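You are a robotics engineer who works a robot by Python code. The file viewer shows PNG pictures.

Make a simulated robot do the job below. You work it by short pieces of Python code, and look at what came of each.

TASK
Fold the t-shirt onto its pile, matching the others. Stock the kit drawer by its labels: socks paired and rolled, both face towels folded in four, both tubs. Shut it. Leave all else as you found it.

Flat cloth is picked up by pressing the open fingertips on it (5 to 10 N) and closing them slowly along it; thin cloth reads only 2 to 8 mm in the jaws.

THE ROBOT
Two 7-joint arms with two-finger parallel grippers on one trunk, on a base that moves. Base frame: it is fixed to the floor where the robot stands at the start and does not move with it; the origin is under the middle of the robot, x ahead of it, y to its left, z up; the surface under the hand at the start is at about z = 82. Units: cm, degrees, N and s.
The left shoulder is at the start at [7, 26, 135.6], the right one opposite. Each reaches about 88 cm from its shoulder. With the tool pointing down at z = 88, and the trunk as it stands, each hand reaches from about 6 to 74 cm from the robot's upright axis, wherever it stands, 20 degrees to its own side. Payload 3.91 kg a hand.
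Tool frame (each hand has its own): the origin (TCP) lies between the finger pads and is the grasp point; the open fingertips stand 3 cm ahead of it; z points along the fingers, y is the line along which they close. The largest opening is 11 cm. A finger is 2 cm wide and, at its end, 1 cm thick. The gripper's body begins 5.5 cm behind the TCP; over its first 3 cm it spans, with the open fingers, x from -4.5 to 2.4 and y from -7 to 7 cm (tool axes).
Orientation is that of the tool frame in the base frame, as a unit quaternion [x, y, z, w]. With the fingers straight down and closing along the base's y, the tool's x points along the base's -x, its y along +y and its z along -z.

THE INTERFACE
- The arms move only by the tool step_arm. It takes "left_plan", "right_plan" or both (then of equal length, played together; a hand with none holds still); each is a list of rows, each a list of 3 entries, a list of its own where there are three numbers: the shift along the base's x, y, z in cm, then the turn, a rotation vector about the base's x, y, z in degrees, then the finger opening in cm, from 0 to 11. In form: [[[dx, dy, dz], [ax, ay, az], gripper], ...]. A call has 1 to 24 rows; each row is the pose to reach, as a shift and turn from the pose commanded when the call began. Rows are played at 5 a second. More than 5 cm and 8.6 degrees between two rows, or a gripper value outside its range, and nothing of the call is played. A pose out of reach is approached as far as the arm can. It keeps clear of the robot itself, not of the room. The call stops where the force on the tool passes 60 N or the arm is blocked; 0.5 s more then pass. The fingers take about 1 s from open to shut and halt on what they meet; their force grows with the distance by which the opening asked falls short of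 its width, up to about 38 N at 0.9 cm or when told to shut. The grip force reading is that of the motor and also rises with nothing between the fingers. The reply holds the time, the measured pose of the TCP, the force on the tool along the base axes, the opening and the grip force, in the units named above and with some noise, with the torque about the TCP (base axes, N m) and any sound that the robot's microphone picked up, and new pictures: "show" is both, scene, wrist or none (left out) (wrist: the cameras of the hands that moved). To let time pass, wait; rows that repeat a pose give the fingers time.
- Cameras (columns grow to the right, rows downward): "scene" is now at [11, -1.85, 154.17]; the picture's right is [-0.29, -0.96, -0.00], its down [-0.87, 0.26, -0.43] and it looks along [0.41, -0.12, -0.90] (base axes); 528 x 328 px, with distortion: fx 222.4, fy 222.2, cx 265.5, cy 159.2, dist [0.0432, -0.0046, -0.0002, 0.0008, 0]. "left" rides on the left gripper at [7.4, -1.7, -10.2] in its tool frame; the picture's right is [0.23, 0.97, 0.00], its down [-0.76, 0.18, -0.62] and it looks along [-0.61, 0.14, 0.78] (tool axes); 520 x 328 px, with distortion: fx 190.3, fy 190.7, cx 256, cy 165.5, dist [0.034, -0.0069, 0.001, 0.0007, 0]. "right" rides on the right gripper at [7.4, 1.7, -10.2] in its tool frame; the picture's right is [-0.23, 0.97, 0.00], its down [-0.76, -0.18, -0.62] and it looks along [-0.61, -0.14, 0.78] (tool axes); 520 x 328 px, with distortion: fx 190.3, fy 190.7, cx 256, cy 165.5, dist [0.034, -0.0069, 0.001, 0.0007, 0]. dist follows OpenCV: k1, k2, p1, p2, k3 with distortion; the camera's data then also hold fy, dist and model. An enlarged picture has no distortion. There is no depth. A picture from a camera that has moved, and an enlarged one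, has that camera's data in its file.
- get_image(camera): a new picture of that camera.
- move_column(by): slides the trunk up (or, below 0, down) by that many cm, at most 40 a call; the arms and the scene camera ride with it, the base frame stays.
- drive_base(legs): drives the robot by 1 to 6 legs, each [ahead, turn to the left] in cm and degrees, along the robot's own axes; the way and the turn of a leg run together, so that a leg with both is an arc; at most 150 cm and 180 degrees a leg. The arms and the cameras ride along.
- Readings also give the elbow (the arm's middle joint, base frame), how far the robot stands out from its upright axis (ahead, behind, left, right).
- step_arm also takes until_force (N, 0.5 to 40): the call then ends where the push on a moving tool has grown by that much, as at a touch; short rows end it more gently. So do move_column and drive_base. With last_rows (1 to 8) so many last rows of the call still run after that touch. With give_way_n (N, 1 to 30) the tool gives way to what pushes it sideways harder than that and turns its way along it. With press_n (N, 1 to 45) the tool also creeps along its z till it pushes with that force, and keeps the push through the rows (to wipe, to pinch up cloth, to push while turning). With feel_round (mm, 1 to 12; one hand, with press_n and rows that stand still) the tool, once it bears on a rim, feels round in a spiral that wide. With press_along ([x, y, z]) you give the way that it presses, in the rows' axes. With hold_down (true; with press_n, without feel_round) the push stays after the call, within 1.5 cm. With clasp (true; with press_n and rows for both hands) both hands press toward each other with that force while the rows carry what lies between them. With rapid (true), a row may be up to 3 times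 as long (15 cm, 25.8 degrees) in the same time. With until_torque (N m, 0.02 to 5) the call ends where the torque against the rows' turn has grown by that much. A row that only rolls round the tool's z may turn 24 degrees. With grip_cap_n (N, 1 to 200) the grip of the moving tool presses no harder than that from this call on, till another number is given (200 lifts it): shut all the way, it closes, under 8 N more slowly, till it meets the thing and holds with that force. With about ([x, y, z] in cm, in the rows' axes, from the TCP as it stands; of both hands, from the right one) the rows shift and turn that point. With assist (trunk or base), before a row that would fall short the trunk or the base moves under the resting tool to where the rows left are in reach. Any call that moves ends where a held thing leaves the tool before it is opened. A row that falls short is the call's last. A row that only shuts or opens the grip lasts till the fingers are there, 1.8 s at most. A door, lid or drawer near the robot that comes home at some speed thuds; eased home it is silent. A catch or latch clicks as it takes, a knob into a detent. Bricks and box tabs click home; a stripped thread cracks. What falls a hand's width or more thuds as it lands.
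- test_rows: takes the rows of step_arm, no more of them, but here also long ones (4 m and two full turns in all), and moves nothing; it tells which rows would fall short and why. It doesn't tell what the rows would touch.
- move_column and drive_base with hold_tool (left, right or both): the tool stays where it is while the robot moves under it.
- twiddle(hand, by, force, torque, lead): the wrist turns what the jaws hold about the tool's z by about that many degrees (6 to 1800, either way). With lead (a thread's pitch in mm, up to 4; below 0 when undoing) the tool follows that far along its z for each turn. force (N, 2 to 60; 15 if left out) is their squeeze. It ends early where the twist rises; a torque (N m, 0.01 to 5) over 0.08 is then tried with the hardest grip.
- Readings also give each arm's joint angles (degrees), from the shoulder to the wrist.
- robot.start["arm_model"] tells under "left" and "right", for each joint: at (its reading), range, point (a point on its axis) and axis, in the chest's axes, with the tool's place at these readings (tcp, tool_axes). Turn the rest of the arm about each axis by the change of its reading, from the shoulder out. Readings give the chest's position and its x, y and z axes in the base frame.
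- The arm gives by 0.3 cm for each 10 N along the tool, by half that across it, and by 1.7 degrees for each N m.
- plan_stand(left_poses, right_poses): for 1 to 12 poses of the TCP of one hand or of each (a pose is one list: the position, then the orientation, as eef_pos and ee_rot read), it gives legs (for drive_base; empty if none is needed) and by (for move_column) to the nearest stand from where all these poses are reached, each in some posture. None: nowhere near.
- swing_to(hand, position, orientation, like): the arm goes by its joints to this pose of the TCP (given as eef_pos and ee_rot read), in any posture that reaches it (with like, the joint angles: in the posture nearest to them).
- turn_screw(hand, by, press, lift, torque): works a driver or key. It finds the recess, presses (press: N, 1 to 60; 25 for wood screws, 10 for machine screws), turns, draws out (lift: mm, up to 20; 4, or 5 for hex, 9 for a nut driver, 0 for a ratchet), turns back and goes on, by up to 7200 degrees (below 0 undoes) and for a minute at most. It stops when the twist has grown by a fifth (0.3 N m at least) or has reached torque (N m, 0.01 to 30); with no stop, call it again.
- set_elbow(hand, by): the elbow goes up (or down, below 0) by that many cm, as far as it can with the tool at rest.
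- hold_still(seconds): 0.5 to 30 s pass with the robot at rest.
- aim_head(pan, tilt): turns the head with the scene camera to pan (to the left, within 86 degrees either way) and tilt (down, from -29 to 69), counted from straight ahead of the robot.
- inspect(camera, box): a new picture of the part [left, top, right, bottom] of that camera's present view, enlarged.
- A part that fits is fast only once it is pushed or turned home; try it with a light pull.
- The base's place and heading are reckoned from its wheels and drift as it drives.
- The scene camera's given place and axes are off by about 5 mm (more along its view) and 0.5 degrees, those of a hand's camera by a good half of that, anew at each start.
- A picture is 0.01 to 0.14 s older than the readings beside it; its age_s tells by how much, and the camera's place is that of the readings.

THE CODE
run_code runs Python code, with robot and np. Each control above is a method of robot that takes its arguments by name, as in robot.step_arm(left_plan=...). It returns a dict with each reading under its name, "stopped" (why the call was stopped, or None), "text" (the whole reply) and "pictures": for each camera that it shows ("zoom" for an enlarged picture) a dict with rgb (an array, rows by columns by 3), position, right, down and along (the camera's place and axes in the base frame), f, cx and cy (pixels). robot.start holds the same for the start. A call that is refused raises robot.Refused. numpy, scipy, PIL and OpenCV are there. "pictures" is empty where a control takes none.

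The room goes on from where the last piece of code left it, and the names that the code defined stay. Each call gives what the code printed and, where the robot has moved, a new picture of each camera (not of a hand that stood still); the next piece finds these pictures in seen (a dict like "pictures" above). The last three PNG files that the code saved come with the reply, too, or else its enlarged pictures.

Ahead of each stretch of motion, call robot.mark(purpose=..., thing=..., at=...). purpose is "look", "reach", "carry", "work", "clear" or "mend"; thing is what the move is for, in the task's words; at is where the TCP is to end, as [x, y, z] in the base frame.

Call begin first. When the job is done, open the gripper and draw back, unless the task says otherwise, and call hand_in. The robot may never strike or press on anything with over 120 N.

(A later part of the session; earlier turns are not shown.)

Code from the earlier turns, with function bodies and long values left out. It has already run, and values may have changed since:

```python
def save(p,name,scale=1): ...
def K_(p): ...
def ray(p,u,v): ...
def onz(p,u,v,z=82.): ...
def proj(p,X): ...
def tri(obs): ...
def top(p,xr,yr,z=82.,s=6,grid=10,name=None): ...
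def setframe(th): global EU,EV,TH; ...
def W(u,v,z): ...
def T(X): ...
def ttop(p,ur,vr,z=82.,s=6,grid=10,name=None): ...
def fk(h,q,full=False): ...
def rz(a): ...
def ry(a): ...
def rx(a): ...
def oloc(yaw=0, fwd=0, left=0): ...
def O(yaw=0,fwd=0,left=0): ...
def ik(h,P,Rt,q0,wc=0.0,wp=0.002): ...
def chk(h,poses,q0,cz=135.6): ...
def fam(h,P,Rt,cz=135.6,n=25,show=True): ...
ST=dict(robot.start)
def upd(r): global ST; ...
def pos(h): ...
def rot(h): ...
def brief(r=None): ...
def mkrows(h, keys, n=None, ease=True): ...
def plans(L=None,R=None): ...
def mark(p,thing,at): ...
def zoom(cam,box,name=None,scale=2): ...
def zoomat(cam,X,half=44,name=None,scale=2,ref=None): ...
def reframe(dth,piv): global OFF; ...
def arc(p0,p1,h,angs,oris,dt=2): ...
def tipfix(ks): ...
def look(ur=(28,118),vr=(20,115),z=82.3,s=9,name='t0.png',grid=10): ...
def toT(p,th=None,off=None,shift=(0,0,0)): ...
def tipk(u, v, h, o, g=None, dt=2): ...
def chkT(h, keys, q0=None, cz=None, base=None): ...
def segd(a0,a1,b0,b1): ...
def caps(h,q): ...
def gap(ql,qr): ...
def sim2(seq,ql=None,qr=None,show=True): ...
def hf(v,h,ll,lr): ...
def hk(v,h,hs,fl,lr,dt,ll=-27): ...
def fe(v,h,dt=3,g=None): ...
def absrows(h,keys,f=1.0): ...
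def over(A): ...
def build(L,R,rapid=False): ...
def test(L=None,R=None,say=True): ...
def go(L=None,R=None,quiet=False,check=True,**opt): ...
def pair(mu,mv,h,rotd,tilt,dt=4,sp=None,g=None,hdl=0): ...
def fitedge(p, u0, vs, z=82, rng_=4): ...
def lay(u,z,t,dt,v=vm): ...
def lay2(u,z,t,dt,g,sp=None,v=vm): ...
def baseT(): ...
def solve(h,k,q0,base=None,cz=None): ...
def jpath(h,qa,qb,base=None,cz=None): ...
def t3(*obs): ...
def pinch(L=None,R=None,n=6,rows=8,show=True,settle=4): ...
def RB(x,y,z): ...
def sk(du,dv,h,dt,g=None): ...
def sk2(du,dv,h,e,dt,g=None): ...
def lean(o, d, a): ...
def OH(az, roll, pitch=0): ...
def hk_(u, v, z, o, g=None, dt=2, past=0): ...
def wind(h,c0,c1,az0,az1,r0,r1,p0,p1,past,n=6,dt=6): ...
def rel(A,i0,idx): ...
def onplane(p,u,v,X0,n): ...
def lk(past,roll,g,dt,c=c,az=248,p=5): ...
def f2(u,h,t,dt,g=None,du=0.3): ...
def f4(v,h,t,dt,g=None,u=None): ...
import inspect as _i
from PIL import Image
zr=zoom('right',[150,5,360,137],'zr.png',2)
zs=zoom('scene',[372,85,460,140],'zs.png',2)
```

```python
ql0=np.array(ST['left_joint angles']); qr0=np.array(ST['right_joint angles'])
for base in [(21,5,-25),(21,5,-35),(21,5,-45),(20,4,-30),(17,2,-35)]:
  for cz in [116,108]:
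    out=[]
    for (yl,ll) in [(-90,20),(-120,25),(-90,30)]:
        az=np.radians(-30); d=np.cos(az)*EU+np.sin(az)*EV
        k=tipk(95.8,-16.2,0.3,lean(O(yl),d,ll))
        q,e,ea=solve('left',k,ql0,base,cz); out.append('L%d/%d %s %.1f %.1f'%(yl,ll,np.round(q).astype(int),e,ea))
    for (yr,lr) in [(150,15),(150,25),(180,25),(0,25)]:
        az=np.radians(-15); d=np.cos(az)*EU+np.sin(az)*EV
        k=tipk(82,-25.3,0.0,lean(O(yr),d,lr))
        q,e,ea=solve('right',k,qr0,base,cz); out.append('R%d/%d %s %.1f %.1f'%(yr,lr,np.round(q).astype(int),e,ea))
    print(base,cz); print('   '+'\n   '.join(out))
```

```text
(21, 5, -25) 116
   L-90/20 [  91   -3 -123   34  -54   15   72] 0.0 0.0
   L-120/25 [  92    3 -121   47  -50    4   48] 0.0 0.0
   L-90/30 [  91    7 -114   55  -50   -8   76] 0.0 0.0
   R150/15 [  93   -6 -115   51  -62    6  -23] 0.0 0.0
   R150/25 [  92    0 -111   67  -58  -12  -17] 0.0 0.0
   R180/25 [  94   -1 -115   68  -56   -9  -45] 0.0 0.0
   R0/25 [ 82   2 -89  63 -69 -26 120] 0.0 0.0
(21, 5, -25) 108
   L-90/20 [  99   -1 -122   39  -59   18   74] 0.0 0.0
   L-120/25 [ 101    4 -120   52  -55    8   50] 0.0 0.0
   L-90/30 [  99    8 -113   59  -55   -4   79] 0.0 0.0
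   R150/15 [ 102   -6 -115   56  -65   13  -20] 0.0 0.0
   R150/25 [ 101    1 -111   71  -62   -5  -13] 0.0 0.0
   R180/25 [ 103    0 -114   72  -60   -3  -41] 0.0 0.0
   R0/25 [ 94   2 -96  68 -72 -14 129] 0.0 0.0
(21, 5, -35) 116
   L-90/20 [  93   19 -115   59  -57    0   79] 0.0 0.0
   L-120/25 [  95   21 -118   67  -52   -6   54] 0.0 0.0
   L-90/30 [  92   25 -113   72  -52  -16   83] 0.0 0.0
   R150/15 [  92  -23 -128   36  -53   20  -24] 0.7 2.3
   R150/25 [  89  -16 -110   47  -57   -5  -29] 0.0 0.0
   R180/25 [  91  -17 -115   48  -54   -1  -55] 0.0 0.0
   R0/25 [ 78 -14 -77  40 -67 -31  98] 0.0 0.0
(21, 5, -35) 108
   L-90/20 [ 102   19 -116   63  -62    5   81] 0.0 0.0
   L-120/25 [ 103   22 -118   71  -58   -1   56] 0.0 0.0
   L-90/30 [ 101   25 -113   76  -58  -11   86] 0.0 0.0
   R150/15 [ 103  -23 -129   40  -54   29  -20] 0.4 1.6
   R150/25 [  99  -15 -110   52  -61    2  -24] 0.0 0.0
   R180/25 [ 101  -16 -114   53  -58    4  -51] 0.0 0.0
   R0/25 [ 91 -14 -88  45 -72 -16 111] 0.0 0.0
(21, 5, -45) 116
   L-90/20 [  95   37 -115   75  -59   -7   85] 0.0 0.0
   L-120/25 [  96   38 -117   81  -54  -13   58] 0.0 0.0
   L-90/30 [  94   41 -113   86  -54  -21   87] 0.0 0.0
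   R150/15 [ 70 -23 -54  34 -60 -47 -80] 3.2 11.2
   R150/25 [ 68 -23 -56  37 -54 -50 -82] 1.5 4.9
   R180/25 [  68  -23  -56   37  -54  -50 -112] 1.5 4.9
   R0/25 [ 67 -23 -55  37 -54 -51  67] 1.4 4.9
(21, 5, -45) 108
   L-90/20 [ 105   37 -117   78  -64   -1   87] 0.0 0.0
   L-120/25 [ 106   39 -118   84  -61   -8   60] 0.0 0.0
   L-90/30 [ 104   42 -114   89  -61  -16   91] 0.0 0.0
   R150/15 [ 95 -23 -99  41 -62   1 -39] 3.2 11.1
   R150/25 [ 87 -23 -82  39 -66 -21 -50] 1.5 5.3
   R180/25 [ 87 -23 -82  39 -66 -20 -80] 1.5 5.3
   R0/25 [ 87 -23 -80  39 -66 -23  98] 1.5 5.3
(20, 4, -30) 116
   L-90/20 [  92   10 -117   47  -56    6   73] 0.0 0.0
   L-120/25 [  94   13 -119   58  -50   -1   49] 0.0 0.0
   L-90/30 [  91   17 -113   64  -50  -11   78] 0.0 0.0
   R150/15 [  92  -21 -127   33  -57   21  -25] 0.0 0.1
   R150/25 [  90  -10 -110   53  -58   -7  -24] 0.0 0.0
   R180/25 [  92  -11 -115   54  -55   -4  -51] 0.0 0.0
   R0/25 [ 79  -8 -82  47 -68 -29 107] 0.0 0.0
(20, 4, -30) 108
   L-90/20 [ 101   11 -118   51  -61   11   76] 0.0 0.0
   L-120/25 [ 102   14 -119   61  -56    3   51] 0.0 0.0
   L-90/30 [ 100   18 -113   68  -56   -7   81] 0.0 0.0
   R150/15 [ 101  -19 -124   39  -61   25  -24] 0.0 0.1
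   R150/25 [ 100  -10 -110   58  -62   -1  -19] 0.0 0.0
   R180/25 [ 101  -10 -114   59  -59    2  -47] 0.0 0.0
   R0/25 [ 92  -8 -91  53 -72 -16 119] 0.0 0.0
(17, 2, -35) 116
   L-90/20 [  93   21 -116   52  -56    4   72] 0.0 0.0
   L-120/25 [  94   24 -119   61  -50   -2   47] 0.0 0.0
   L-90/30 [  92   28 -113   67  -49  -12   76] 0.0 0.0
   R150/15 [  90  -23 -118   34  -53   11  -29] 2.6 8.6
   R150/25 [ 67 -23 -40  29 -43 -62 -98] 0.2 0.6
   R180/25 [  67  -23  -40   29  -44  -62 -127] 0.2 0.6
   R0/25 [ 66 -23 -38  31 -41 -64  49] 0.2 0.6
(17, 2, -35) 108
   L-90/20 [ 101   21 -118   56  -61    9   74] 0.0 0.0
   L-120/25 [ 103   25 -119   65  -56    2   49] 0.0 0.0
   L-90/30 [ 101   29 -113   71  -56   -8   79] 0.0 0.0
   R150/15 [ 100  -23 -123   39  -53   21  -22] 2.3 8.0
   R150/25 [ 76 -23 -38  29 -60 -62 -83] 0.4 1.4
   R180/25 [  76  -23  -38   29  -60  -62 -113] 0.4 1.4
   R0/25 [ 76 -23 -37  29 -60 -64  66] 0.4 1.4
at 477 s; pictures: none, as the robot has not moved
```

```python
def AZ(a): a=np.radians(a); return np.cos(a)*EU+np.sin(a)*EV
def fromstand(k,fin,now=None):
    now=now or baseT(); Rr=rz(now[2]-fin[2]); Bf=W(fin[0],fin[1],0); Bn=W(now[0],now[1],0)
    return (Bn+Rr.apply(k[0]-Bf),Rr*k[1],k[2],k[3])
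FIN=(23.9,16.6,-38.6); b0=baseT(); cz=115.7
oB=lean(lean(O(170),AZ(-10),25),AZ(80),4)
kB=tipk(83.45,-25.45,0.5,oB,3.2)
oA=lean(O(-65),AZ(-62),22)
kApre=tipk(90,-4,14,oA,4); kA=tipk(95.8,-16.2,0.5,oA,3.6)
oB2=lean(O(235),AZ(-20),25)
kB2=tipk(78.5,-27,7,oB2,0)
seq=[(b0,cz,fromstand(kApre,FIN),kB),(b0,cz,fromstand(kApre,FIN),kB2)]
for hd in [-10,-25,-38.6]:
    b=(b0[0],b0[1],hd); seq.append((b,cz,fromstand(kApre,FIN,b),kB2))
seq+=[(FIN,cz,kApre,kB2),(FIN,cz,kA,kB2)]
ql,qr,w=sim2(seq)
# lay-down
def TF(x,y,M=(69,-10),ph=-14):
    c,s=np.cos(np.radians(ph)),np.sin(np.radians(ph)); return M[0]+c*x-s*y,M[1]+s*x+c*y
for FH in [-38.6,-25]:
  for czz in [115.7,128]:
    print('heading',FH,czz); b=(FIN[0],FIN[1],FH); seq=[]
    for x,h,l in [(14,30,25),(8,22,25),(-8,12,20),(-17,5,10),(-7,10,0),(3.5,1.7,-15)]:
        seq.append((b,czz,tipk(*TF(x,12.5),h,lean(O(-25),AZ(-14),l)),tipk(*TF(x,-12),h,lean(O(250),AZ(-14),l))))
    sim2(seq,ql,qr)
```

```text
(np.float64(15.700092679371133), np.float64(23.192865595898336), np.float64(6.372930053954265)) 115.7 [76 56 99] L [ 109   36 -108   93  -64    3  122] 0.0 0.0 R [  97   61 -117   80  -48   -5  -54] 0.0 0.0 gap 40.0
(np.float64(15.700092679371133), np.float64(23.192865595898336), np.float64(6.372930053954265)) 115.7 [76 56 99] L [ 110   36 -109   93  -63    3  122] 0.0 0.0 R [ 109   66 -117   93  -64  -13 -114] 0.0 0.0 gap 40.0
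(np.float64(15.700092679371133), np.float64(23.192865595898336), -10) 115.7 [83 37 99] L [ 110   36 -110   93  -63    4  122] 0.0 0.0 R [ 101   38 -112   75  -60   -6 -117] 0.0 0.0 gap 40.0
(np.float64(15.700092679371133), np.float64(23.192865595898336), -25) 115.7 [84 20 99] L [ 110   36 -110   93  -63    4  122] 0.0 0.0 R [  97   10 -114   48  -57    5 -127] 0.0 0.0 gap 32.0
(np.float64(15.700092679371133), np.float64(23.192865595898336), -38.6) 115.7 [81  4 99] L [ 111   36 -110   93  -63    4  122] 0.0 0.0 R [  93  -19 -147   17  -37   38 -115] 0.7 2.2 gap 17.2
(23.9, 16.6, -38.6) 115.7 [89 -3 99] L [ 111   36 -110   93  -63    4  122] 0.0 0.0 R [ 105   -3 -123   67  -49    6 -107] 0.0 0.0 gap 12.2
(23.9, 16.6, -38.6) 115.7 [ 95 -15  85] L [  91   12 -114   46  -51   12  105] 0.0 0.0 R [ 102   -2 -117   65  -54    2 -112] 0.0 0.0 gap 9.7
heading -38.6 115.7
(23.9, 16.6, -38.6) 115.7 [ 84  -1 115] L [ 133   24 -113   98  -83   13  172] 0.0 0.1 R [ 124   -8 -120   52  -60   32 -128] 0.0 0.0 gap 7.3
(23.9, 16.6, -38.6) 115.7 [ 79   1 107] L [ 123   28 -106  108  -84    9  172] 2.4 10.8 R [ 121    3 -114   82  -58   13 -115] 0.0 0.0 gap 7.7
(23.9, 16.6, -38.6) 115.7 [63  4 97] L [100  34 -89 126 -84   7 172] 7.1 30.5 R [ 117   14 -114  121  -59   -5  -93] 0.0 0.0 gap 10.8
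(23.9, 16.6, -38.6) 115.7 [55  6 90] L [ 113   26 -147  144  -17  -28  172] 6.1 33.1 R [ 111   14 -117  131  -60   -8  -86] 0.0 0.0 gap 13.7
(23.9, 16.6, -38.6) 115.7 [65  4 95] L [100  30 -93 113 -84  19 172] 4.6 19.5 R [ 115    6 -117  100  -62   20 -106] 0.0 0.0 gap 8.1
(23.9, 16.6, -38.6) 115.7 [76  1 87] L [  97   27 -110   93  -73   21  169] 0.0 0.0 R [  97  -22 -147   36  -66   58 -138] 0.6 2.3 gap 7.2
heading -38.6 128
(23.9, 16.6, -38.6) 128 [ 84  -1 115] L [ 114   28 -105  102  -84   -2  172] 0.9 4.2 R [ 112   -4 -115   63  -58   14 -126] 0.0 0.0 gap 7.4
(23.9, 16.6, -38.6) 128 [ 79   1 107] L [101  32 -98 111 -84 -11 172] 2.7 12.2 R [ 106    4 -112   84  -56   -3 -117] 0.0 0.0 gap 8.4
(23.9, 16.6, -38.6) 128 [63  4 97] L [ 66  39 -78 130 -84 -30 172] 5.6 25.8 R [  99   13 -116  116  -59  -22  -99] 0.0 0.0 gap 11.9
(23.9, 16.6, -38.6) 128 [55  6 90] L [ 43  35 -70 131 -84 -43 172] 5.4 25.2 R [  91   14 -120  121  -62  -24  -95] 0.0 0.0 gap 12.2
(23.9, 16.6, -38.6) 128 [65  4 95] L [ 75  33 -86 113 -84  -5 172] 3.4 15.2 R [  98    6 -117   94  -64    6 -111] 0.0 0.0 gap 8.6
(23.9, 16.6, -38.6) 128 [76  1 87] L [  79   25 -104   81  -73    8  159] 0.0 0.0 R [  82  -22 -147   27  -60   48 -137] 1.3 5.1 gap 7.4
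heading -25 115.7
(23.9, 16.6, -25) 115.7 [ 84  -1 115] L [ 130    5 -114   81  -75   17  163] 0.0 0.0 R [ 128   13 -117   76  -65   20 -120] 0.0 0.0 gap 7.3
(23.9, 16.6, -25) 115.7 [ 79   1 107] L [ 118   10 -100   96  -84    4  172] 0.9 4.0 R [ 124   22 -116  100  -62    6 -107] 0.0 0.0 gap 7.3
(23.9, 16.6, -25) 115.7 [63  4 97] L [103  12 -92 113 -84   6 172] 5.4 23.8 R [ 121   28 -118  135  -63   -9  -82] 0.0 0.0 gap 8.7
(23.9, 16.6, -25) 115.7 [55  6 90] L [ 85  14 -86 119 -84   1 172] 6.6 29.1 R [ 120   20 -134  144  -49  -16  -75] 0.1 0.2 gap 9.9
(23.9, 16.6, -25) 115.7 [65  4 95] L [101  11 -95 102 -84  18 172] 2.8 12.5 R [ 120   22 -124  116  -58   16  -95] 0.0 0.0 gap 7.2
(23.9, 16.6, -25) 115.7 [76  1 87] L [  98    5 -114   73  -72   29  158] 0.0 0.0 R [ 104    2 -136   65  -63   42 -124] 0.0 0.0 gap 7.3
heading -25 128
(23.9, 16.6, -25) 128 [ 84  -1 115] L [ 116    8 -112   89  -73    1  170] 0.0 0.0 R [ 115   17 -115   84  -61    5 -116] 0.0 0.0 gap 7.3
(23.9, 16.6, -25) 128 [ 79   1 107] L [100  11 -98  98 -84 -13 172] 1.2 5.1 R [ 109   23 -115  101  -60   -9 -107] 0.0 0.0 gap 7.5
(23.9, 16.6, -25) 128 [63  4 97] L [ 78  17 -89 115 -84 -23 172] 4.5 20.2 R [ 100   27 -120  129  -63  -28  -87] 0.0 0.0 gap 9.8
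(23.9, 16.6, -25) 128 [55  6 90] L [ 60  17 -86 118 -84 -31 172] 4.6 21.0 R [  90   26 -124  133  -64  -32  -83] 0.0 0.0 gap 10.3
(23.9, 16.6, -25) 128 [65  4 95] L [ 82  12 -93 101 -84  -4 172] 2.0 8.9 R [  99   24 -118  110  -64   -1 -101] 0.0 0.0 gap 7.6
(23.9, 16.6, -25) 128 [76  1 87] L [  82    2 -112   58  -72   19  148] 0.0 0.0 R [  87   -1 -136   49  -62   37 -130] 0.0 0.1 gap 7.3
at 477 s; pictures: none, as the robot has not moved
```

```python
oA=lean(O(115),AZ(-62),22)
kApre=tipk(91,-7,13,oA,4); kA=tipk(95.8,-16.2,0.5,oA,3.6)
oB2=lean(O(225),AZ(-20),28)
kB2=tipk(77.5,-26.5,7,oB2,0)
seq=[(b0,cz,fromstand(tipk(80,0,15,lean(O(190),AZ(-62),10)),FIN),kB),(b0,cz,fromstand(kApre,FIN),kB),(b0,cz,fromstand(kApre,FIN),kB2)]
for hd in [-10,-25,-38.6]:
    b=(b0[0],b0[1],hd); seq.append((b,cz,fromstand(kApre,FIN,b),kB2))
seq+=[(FIN,cz,kApre,kB2),(FIN,cz,kA,kB2)]
ql,qr,w=sim2(seq)
for FH in [-38.6,-25]:
  for czz in [115.7,124]:
   for M,ph in [((69,-10),-14),((67,-9),-24)]:
    print('heading',FH,czz,M,ph); b=(FIN[0],FIN[1],FH); seq=[]
    for x,h,l in [(12,30,25),(8,22,25),(-8,12,20),(-17,5,10),(-7,10,0),(3.5,1.7,-15)]:
        seq.append((b,czz,tipk(*TF(x,12.5,M,ph),h,lean(O(170+ph),AZ(ph),l)),tipk(*TF(x,-12,M,ph),h,lean(O(265+ph),AZ(ph),l))))
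    sim2(seq,ql,qr)
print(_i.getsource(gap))
```

```text
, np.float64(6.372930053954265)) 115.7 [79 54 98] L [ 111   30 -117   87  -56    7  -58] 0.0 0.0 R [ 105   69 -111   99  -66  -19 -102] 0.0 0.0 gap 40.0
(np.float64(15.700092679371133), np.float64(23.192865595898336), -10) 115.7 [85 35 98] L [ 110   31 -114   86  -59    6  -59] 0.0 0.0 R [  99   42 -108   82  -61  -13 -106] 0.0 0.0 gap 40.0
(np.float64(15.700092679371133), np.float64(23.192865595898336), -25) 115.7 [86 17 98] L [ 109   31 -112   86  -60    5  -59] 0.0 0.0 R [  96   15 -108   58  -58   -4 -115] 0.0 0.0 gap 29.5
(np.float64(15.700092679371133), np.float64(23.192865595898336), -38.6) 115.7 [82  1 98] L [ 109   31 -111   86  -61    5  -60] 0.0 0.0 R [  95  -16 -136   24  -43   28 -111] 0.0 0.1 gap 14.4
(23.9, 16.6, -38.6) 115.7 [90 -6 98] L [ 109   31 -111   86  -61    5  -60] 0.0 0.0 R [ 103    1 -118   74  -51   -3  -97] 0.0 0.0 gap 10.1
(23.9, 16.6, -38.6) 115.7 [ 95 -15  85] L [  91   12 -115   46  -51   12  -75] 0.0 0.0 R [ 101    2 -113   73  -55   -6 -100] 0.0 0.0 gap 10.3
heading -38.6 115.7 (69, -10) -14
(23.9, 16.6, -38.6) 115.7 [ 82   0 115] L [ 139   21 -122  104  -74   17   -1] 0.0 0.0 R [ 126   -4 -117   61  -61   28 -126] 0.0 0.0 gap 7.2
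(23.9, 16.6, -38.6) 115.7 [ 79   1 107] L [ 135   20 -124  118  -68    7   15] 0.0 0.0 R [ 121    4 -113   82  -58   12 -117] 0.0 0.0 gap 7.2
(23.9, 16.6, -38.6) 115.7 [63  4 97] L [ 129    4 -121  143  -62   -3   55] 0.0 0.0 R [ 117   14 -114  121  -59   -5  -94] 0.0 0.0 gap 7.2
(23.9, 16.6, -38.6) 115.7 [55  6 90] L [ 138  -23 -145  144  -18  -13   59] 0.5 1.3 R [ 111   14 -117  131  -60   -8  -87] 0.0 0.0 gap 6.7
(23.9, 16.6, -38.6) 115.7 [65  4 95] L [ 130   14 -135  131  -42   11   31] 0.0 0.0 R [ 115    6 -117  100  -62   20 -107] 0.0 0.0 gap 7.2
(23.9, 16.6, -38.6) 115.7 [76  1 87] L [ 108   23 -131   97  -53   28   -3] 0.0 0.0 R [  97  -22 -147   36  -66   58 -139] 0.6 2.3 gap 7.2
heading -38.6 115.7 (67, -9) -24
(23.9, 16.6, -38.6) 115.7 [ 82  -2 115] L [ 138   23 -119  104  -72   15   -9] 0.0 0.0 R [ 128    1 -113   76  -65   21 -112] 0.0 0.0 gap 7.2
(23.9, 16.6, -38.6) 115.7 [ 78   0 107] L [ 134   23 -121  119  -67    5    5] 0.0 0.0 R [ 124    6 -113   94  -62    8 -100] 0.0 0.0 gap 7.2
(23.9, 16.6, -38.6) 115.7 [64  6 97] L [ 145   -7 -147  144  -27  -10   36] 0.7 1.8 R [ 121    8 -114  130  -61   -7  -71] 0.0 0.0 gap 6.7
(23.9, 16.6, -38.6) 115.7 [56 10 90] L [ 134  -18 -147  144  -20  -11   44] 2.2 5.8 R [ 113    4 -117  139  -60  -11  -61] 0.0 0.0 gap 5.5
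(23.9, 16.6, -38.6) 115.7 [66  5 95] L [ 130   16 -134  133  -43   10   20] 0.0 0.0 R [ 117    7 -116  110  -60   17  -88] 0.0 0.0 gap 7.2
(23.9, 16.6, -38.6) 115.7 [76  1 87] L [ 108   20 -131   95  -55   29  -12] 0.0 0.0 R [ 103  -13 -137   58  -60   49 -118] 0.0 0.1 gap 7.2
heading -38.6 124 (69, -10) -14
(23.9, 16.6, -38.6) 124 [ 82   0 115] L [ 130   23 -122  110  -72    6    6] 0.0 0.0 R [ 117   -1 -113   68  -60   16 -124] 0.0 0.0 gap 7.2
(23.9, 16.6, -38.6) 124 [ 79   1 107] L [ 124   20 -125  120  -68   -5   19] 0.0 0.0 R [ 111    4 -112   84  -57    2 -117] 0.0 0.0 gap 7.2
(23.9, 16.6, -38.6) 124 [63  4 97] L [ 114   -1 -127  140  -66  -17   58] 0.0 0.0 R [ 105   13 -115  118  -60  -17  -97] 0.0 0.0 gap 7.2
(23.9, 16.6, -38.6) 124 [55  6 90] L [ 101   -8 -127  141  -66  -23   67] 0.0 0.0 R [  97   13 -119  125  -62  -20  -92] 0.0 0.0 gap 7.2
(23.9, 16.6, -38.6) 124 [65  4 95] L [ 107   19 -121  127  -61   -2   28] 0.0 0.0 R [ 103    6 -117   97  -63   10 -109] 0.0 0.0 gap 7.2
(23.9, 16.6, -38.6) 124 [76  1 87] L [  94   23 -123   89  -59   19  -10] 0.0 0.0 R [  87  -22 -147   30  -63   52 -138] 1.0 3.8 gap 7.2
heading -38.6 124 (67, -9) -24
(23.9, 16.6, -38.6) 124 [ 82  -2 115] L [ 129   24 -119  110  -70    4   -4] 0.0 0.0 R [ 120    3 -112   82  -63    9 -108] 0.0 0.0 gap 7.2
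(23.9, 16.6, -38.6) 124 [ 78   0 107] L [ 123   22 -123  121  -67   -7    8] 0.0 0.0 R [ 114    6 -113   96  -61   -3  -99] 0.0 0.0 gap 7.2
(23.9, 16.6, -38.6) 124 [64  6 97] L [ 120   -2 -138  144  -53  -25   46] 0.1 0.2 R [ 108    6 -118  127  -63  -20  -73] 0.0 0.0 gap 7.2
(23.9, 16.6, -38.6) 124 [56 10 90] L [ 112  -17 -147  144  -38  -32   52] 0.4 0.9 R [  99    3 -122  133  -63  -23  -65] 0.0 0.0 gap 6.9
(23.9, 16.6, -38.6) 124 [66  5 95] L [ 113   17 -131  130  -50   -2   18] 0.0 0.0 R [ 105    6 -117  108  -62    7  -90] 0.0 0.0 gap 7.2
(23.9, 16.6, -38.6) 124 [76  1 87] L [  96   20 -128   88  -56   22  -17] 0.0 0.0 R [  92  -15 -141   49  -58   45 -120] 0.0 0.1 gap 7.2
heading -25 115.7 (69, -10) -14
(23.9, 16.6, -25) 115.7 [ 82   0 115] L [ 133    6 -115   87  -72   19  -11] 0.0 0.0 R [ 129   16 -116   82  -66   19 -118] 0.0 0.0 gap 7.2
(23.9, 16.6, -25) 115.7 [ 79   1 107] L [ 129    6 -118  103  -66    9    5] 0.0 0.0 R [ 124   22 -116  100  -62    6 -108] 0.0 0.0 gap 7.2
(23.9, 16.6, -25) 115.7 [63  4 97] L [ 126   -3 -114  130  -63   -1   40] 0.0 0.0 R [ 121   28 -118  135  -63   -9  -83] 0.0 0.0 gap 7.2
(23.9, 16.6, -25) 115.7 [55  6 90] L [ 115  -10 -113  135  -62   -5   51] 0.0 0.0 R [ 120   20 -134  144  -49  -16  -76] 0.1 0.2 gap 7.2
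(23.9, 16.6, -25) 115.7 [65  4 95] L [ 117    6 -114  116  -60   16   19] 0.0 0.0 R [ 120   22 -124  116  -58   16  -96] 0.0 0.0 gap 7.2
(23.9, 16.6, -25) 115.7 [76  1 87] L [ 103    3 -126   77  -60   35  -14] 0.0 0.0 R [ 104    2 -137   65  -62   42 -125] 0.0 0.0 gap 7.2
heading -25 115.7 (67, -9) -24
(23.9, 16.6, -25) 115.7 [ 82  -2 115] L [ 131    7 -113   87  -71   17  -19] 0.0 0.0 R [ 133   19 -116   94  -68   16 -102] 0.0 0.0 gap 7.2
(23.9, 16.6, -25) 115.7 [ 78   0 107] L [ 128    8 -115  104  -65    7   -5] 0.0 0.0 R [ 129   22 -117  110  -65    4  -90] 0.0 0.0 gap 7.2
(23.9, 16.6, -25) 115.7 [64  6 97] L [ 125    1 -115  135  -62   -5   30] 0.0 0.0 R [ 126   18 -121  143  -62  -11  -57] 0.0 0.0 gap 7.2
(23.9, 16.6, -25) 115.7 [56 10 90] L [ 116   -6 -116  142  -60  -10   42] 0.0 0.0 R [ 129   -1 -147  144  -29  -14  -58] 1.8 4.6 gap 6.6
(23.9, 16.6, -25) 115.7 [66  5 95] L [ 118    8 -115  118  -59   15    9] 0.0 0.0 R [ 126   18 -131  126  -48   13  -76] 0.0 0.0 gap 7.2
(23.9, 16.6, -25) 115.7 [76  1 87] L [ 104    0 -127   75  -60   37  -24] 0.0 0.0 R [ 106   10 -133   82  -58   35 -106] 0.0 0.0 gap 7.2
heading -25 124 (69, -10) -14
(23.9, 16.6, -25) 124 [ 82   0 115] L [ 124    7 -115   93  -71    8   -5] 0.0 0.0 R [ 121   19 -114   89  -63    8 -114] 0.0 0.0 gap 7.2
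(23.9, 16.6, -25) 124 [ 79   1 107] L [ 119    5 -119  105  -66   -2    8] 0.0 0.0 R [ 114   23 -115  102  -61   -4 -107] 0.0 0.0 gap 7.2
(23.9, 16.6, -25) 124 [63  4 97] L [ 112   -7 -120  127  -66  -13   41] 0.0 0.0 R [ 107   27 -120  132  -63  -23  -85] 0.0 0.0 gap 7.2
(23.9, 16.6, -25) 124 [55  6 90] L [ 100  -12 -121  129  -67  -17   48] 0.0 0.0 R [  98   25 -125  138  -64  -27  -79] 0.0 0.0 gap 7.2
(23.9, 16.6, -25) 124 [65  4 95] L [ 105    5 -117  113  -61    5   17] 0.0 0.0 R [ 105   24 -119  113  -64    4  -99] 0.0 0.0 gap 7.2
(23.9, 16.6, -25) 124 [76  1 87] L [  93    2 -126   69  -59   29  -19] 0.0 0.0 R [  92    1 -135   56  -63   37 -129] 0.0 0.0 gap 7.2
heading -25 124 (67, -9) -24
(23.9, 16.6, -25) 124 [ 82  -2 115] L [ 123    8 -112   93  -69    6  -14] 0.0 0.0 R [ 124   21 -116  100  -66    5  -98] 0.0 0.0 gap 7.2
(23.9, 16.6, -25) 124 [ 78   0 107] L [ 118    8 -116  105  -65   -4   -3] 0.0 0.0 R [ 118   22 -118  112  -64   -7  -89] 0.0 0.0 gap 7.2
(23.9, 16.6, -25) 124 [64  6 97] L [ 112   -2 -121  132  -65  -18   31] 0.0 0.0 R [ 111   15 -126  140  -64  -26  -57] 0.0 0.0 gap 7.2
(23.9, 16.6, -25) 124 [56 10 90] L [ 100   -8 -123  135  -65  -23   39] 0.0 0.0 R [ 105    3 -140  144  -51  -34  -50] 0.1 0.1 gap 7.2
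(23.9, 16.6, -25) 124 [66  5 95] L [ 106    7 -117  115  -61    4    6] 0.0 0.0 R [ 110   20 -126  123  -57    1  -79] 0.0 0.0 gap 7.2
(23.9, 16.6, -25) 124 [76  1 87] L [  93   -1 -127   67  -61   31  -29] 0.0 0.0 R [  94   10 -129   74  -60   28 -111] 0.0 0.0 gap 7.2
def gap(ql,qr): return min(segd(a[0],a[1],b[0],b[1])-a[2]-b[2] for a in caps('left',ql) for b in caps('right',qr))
at 477 s; pictures: none, as the robot has not moved
```

```python
FIN=(24.9,17.2,-35.6)
oA=lean(O(115),AZ(-60),23)
kApre=tipk(91.5,-7.5,13,oA,4,12)
kBpre=hk_(83.45,-25.45,82.5,oB,3.2,12,past=-4.5)
mark('reach','face towel',kB[0])
kl=fromstand(kApre,FIN)
test([kl],[kBpre])
r=go(L=[kl],R=[kBpre])
zr=zoom('right',[170,50,350,170],'zr.png',2)
p=robot.get_image(camera='right')['pictures']['right']
ttop(p,(76,92),(-32,-16),z=82.4,s=45,grid=2,name='tt.png')
```

```text
TEST(14 rows): every row is in reach
t=480.5 stopped=None
 left T[80.57 49.65 97.76] F[-0.4  0.   0. ] open 4.01 gf 0.0 q[ 115   22 -127   85  -46   11  -52] el[ 52.  65. 129.]
 right T[ 80.25 -25.31  89.28] F[-0.2  0.  -0.1] open 3.28 gf 0.2 q[ 108   64 -124   86  -51   -4  -50] el[ 48. -32. 120.]
 base T[15.7 23.2] hd 6.4 chest z 115.7
 left joints allow a turn about the tool's z of: [130.0, -240.0]
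 right joints allow a turn about the tool's z of: [230.0, -130.0]
at 481 s; pictures: scene, right, left, zr.png, tt.png
```

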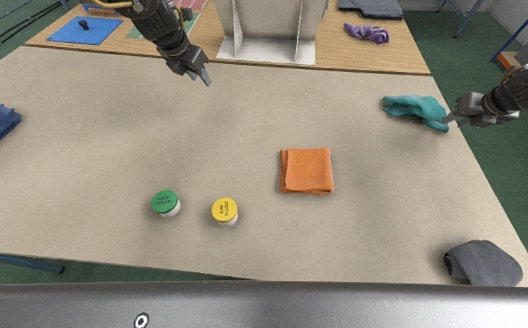

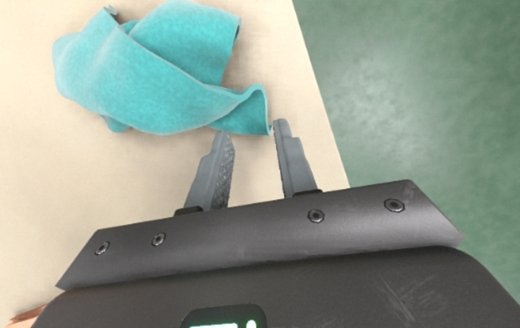

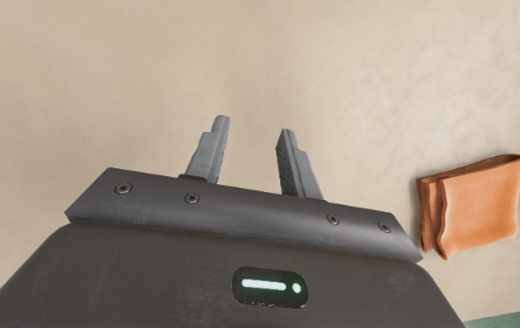

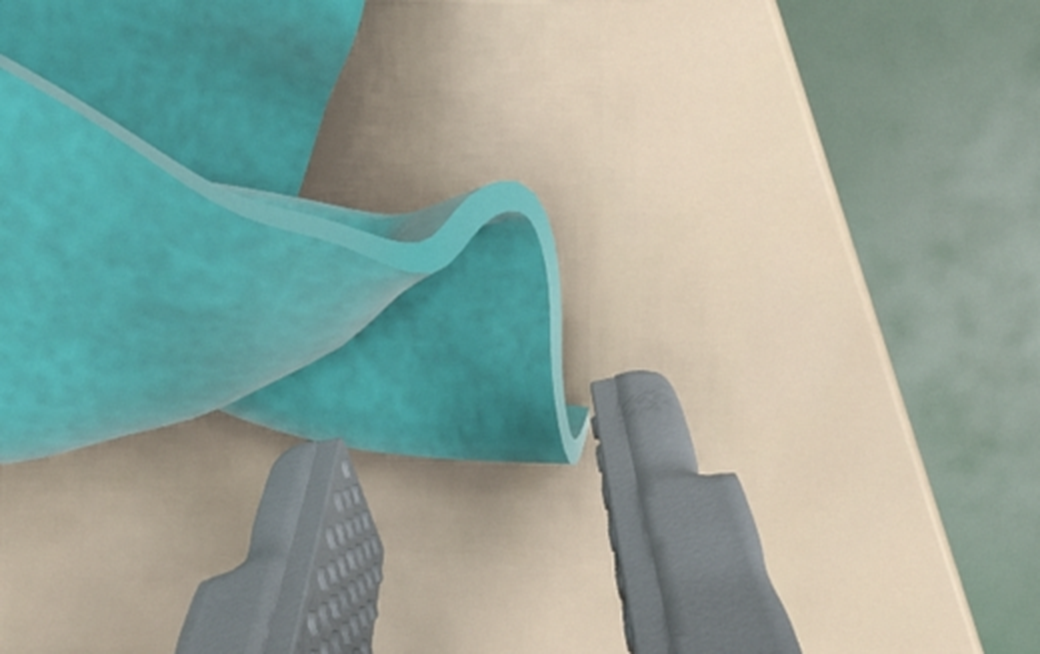

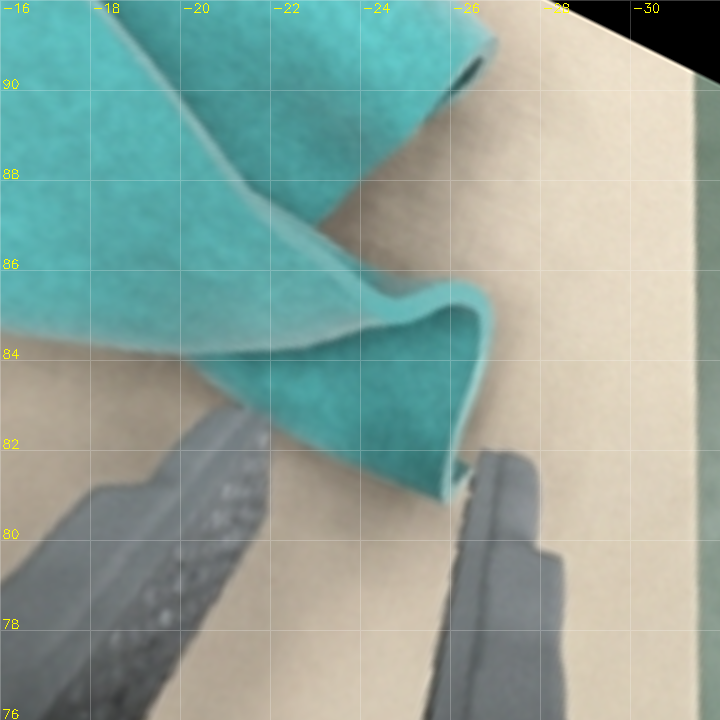

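```python
t3((zr,570/2,460/2),(p_right,673/2,240/2),(zs,905/2,545/2))
t3((zr,570/2,460/2),(p_right,673/2,240/2))
t3((zr,587/2,408/2),(zs,872/2,577/2))
t3((zr,420/2,260/2),(p_right,658/2,184/2))
t3((zr,520/2,190/2),(p_right,669/2,168/2))
print(np.round(T(onz(zr,587/2,408/2,82.15)),2))
zs2=zoom('scene',[410,100,470,137],'zs.png',2)
```

```text
[ 80.98 -25.97  83.33] [0.08 0.18 0.23]
[ 80.96 -26.04  83.69] [0.04 0.04]
[ 81.63 -26.34  81.43] [0.07 0.07]
[ 84.52 -25.35  86.1 ] [0.08 0.08]
[ 85.14 -26.81  83.99] [0. 0.]
[ 81.59 -26.45  82.15]
at 481 s; pictures: zs.png
```

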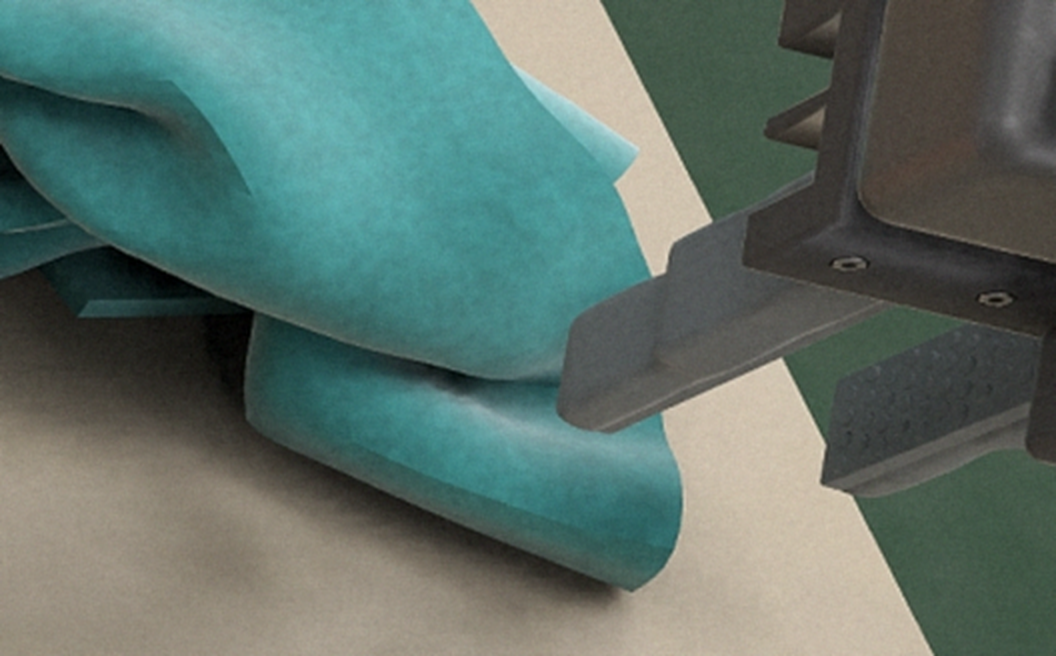

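```python
oB=lean(lean(O(160),AZ(-20),22),AZ(70),4)
kB=tipk(82.6,-25.55,0.8,oB,3.6,6)
mark('reach','face towel',kB[0])
r=go(R=[kB])
r=pinch(R=1.2*AZ(70),n=7)
```

```text
t=482.1 stopped=None
 left T[80.59 49.65 97.73] F[-0.4  0.1 -0.3] open 4.01 gf 0.1 q[ 115   22 -127   85  -47   11  -52] el[ 52.  65. 129.]
 right T[ 81.52 -25.36  85.58] F[-0.2  0.5  0.2] open 3.58 gf 0.2 q[ 101   59 -123   80  -51   -4  -41] el[ 51. -30. 118.]
 base T[15.7 23.2] hd 6.4 chest z 115.7
 right joints allow a turn about the tool's z of: [220.0, -140.0]
t=490.3 stopped=None
 left T[80.55 49.66 97.81] F[-0.2  0.1  0. ] open 4.01 gf 0.0 q[ 115   22 -127   84  -46   11  -52] el[ 52.  65. 129.]
 right T[ 81.78 -24.25  85.27] F[-0.5 -1.3  6.8] open 0.86 gf 17.3 q[ 100   58 -122   80  -51   -6  -39] el[ 51. -30. 118.]
 base T[15.7 23.2] hd 6.4 chest z 115.7
 left_mean force: [-0.23, 0.07, 0.02]
 right_mean force: [-0.38, -1.34, 6.86]
 right joints allow a turn about the tool's z of: [220.0, -140.0]
at 490 s; pictures: scene, right, zr.png
```

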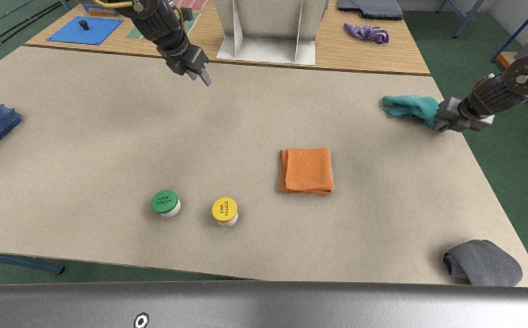

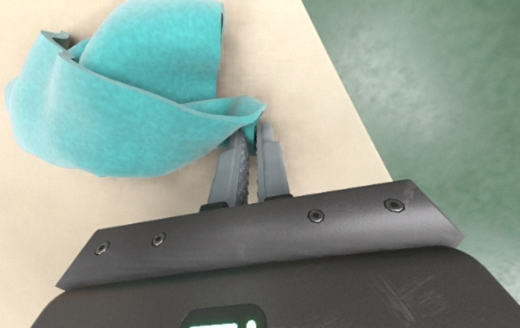

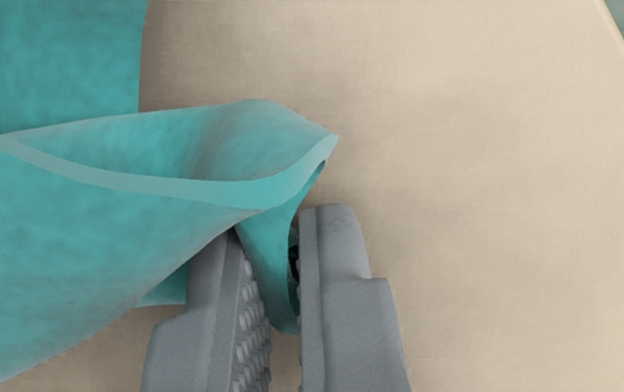

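```python
oB2=lean(O(222),AZ(-22),28)
kB2=tipk(78.5,-26,5.5,oB2,0,7)
mark('work','face towel',kB2[0])
r=go(R=[(pos('right')+[0,0,1.5],None,0,2),kB2])
zr=zoom('right',[150,40,370,180],'zr.png',1.6)
zs=zoom('scene',[372,80,470,141],'zs.png',1.6)
```

```text
t=493.1 stopped=None
 left T[80.61 49.63 97.77] F[-0.5  0.  -0.2] open 4.01 gf 0.1 q[ 115   22 -127   84  -46   11  -52] el[ 52.  65. 129.]
 right T[ 77.31 -25.45  89.82] F[-0.1 -0.2 -0.1] open 0.50 gf 26.4 q[ 110   65 -124   96  -59  -17  -97] el[ 47. -33. 120.]
 base T[15.7 23.2] hd 6.4 chest z 115.8
 right joints allow a turn about the tool's z of: [270.0, -80.0]
at 493 s; pictures: scene, right, zr.png, zs.png
```

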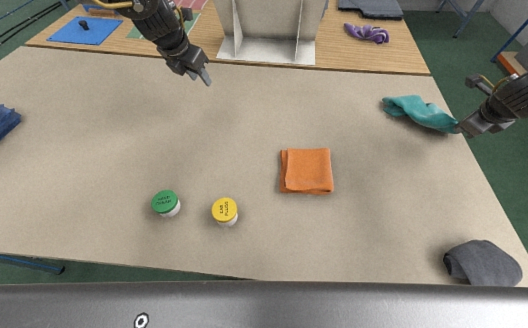

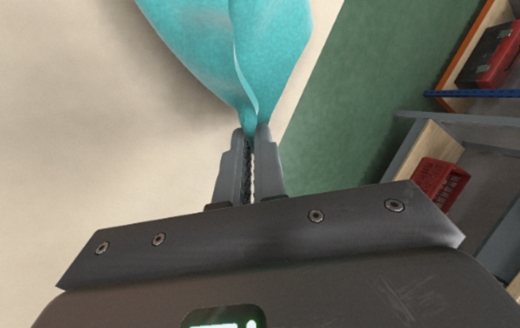

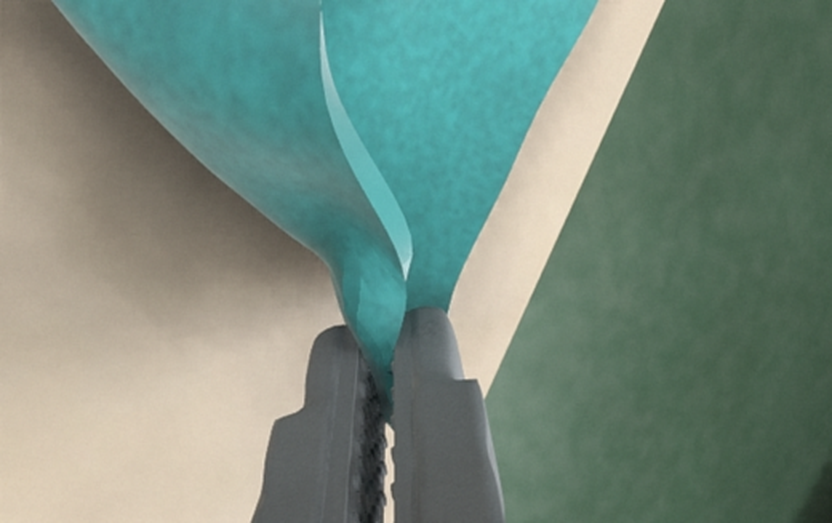

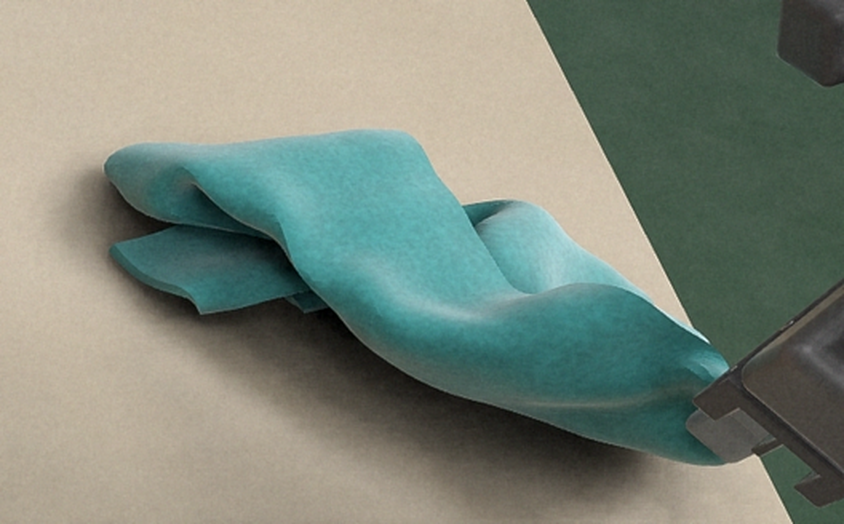

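```python
kR=(pos('right'),rot('right'),0,1); kL=(pos('left'),rot('left'),4,1); b0=baseT()
seq=[(b,115.8,fromstand(kL,b0,b),kR) for b in [(15.7,23.2,-10),(15.7,23.2,-23.6),(20,20.7,-35.6),FIN]]
ql,qr,w=sim2(seq)
assert w<0.3
mark('reach','face towel',kApre[0])
r=upd(robot.drive_base(legs=[[0,-30],[5,-12],[6,0]],hold_tool='right')); brief()
pl=robot.get_image(camera='left')['pictures']['left']
ttop(pl,(76,104),(-32,-2),z=83,s=28,grid=5,name='tt.png')
```

```text
(15.7, 23.2, -10) 115.8 [85 30 98] L [ 111   24 -119   84  -53    8  -56] 0.0 0.0 R [ 100   38 -114   79  -57  -12 -101] 0.0 0.0 gap 40.0
(15.7, 23.2, -23.6) 115.8 [85 14 98] L [ 109   24 -115   83  -57    6  -58] 0.0 0.0 R [  95   14 -111   57  -56   -4 -111] 0.0 0.0 gap 25.9
(20, 20.7, -35.6) 115.8 [86 -3 98] L [ 108   25 -112   83  -59    5  -59] 0.0 0.0 R [  94    0 -108   52  -57   -4 -113] 0.0 0.0 gap 10.7
(24.9, 17.2, -35.6) 115.8 [91 -7 98] L [ 108   25 -111   82  -60    5  -59] 0.0 0.0 R [  96    6 -106   74  -61  -13 -100] 0.0 0.0 gap 9.0
t=501.8 stopped=None
 left T[90.68 -6.5  97.73] F[-0.1  0.2  0.1] open 4.01 gf 0.1 q[ 115   21 -127   84  -46   11  -52] el[ 79.  24. 130.]
 right T[ 77.08 -25.67  89.79] F[0.2 0.3 0.2] open 0.50 gf 26.3 q[ 100    5 -114   75  -56   -9  -96] el[ 46. -30. 121.]
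 base T[24.7 17.8] hd -35.7 chest z 115.7
at 502 s; pictures: scene, left, tt.png
```

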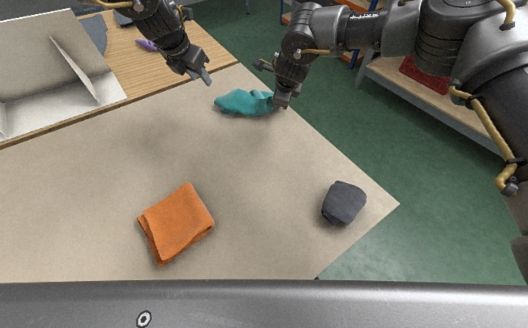

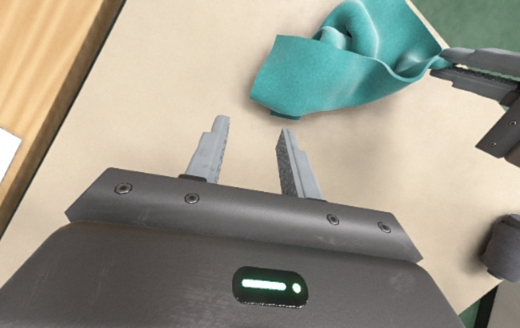

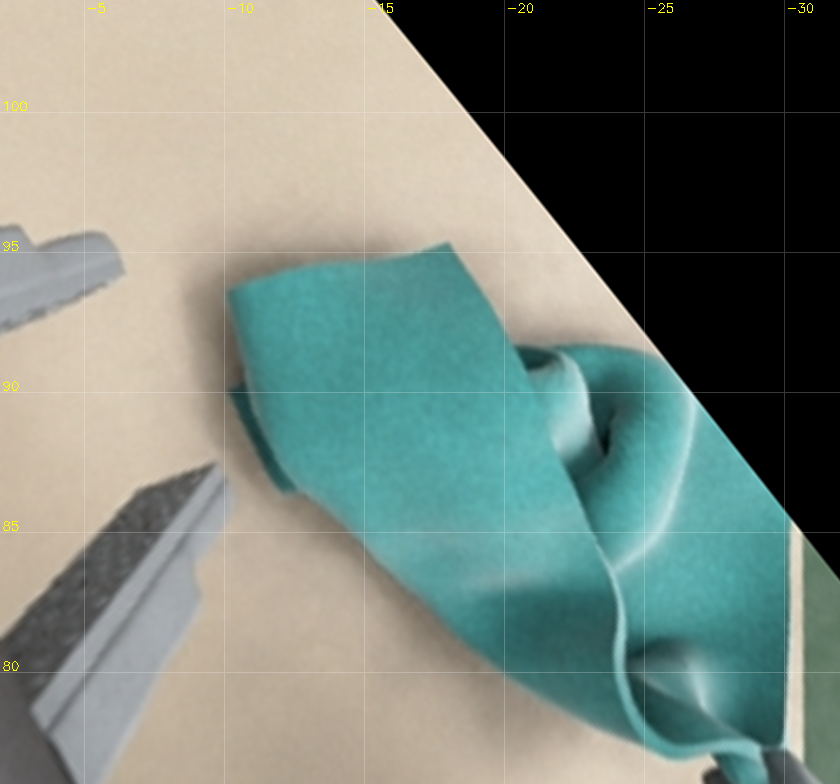

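```python
zl=zoom('left',[230,0,420,120],'zl.png',2)
zs=zoom('scene',[205,72,295,128],'zs.png',2)
print(T(pl['position']))
for z in [82.3,83,84,85,86,87]:
    X=onz(pl,277,35,z); print(z,np.round(T(X),2),np.round(2*np.array(proj(zs,X))))
```

```text
[ 93.01  -8.34 110.1 ]
82.3 [ 95.3  -18.22  82.3 ] [316. 273.]
83 [ 95.24 -17.97  83.  ] [307. 259.]
84 [ 95.16 -17.62  84.  ] [294. 238.]
85 [ 95.08 -17.26  85.  ] [281. 217.]
86 [ 95.   -16.91  86.  ] [268. 195.]
87 [ 94.91 -16.55  87.  ] [254. 172.]
at 502 s; pictures: zl.png, zs.png
```

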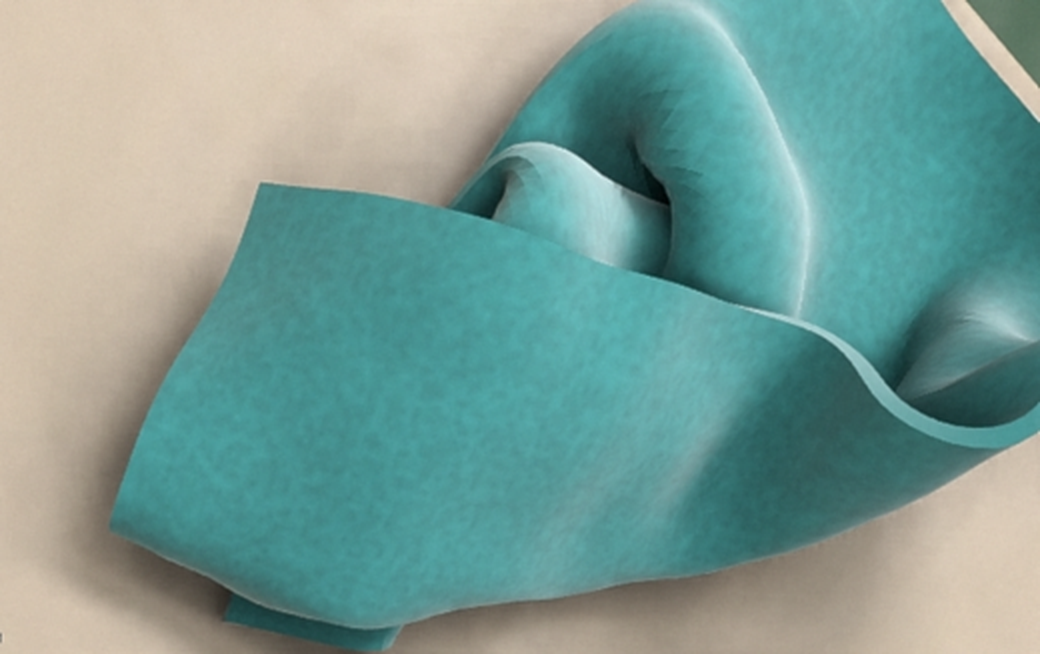

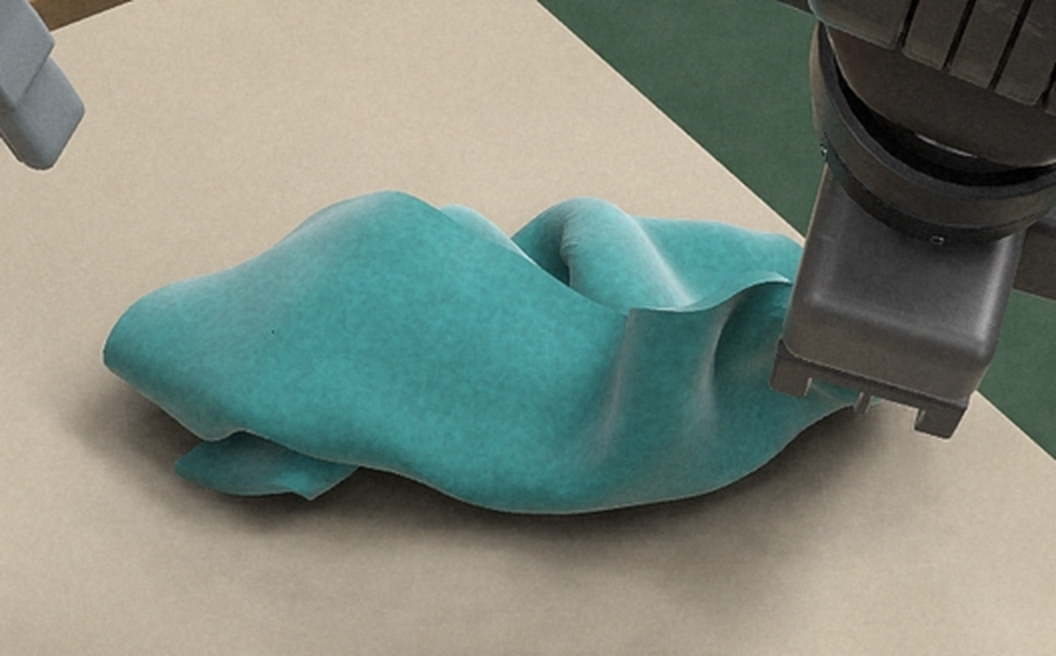

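```python
oA=lean(lean(O(105),AZ(-75),22),AZ(195),5)
Ac=np.array([95.2,-17.9])
def e2(a): return np.array([np.cos(np.radians(a)),np.sin(np.radians(a))])
cA=Ac+1.3*e2(103)-0.5*e2(15)
kA=tipk(*cA,1.0,oA,3.8,5)
kA1=hk_(*cA,83,oA,3.8,7,past=-6)
test([kA1,kA],None)
mark('reach','face towel',kA[0])
r=go(L=[kA1])
zl2=zoom('left',[170,40,360,160],'zl.png',2)
```

```text
TEST(12 rows): every row is in reach
t=504.1 stopped=None
 left T[ 94.32 -13.32  91.34] F[-0.3  0.3 -0.3] open 3.71 gf 0.0 q[ 101   10 -129   50  -41   32  -72] el[ 78.  16. 121.]
 right T[ 77.05 -25.65  89.81] F[ 0.1  0.5 -0.2] open 0.50 gf 26.3 q[ 100    5 -114   75  -56   -9  -96] el[ 46. -30. 121.]
 base T[24.7 17.8] hd -35.7 chest z 115.7
 left joints allow a turn about the tool's z of: [110.0, -310.0]
at 504 s; pictures: scene, left, zl.png
```

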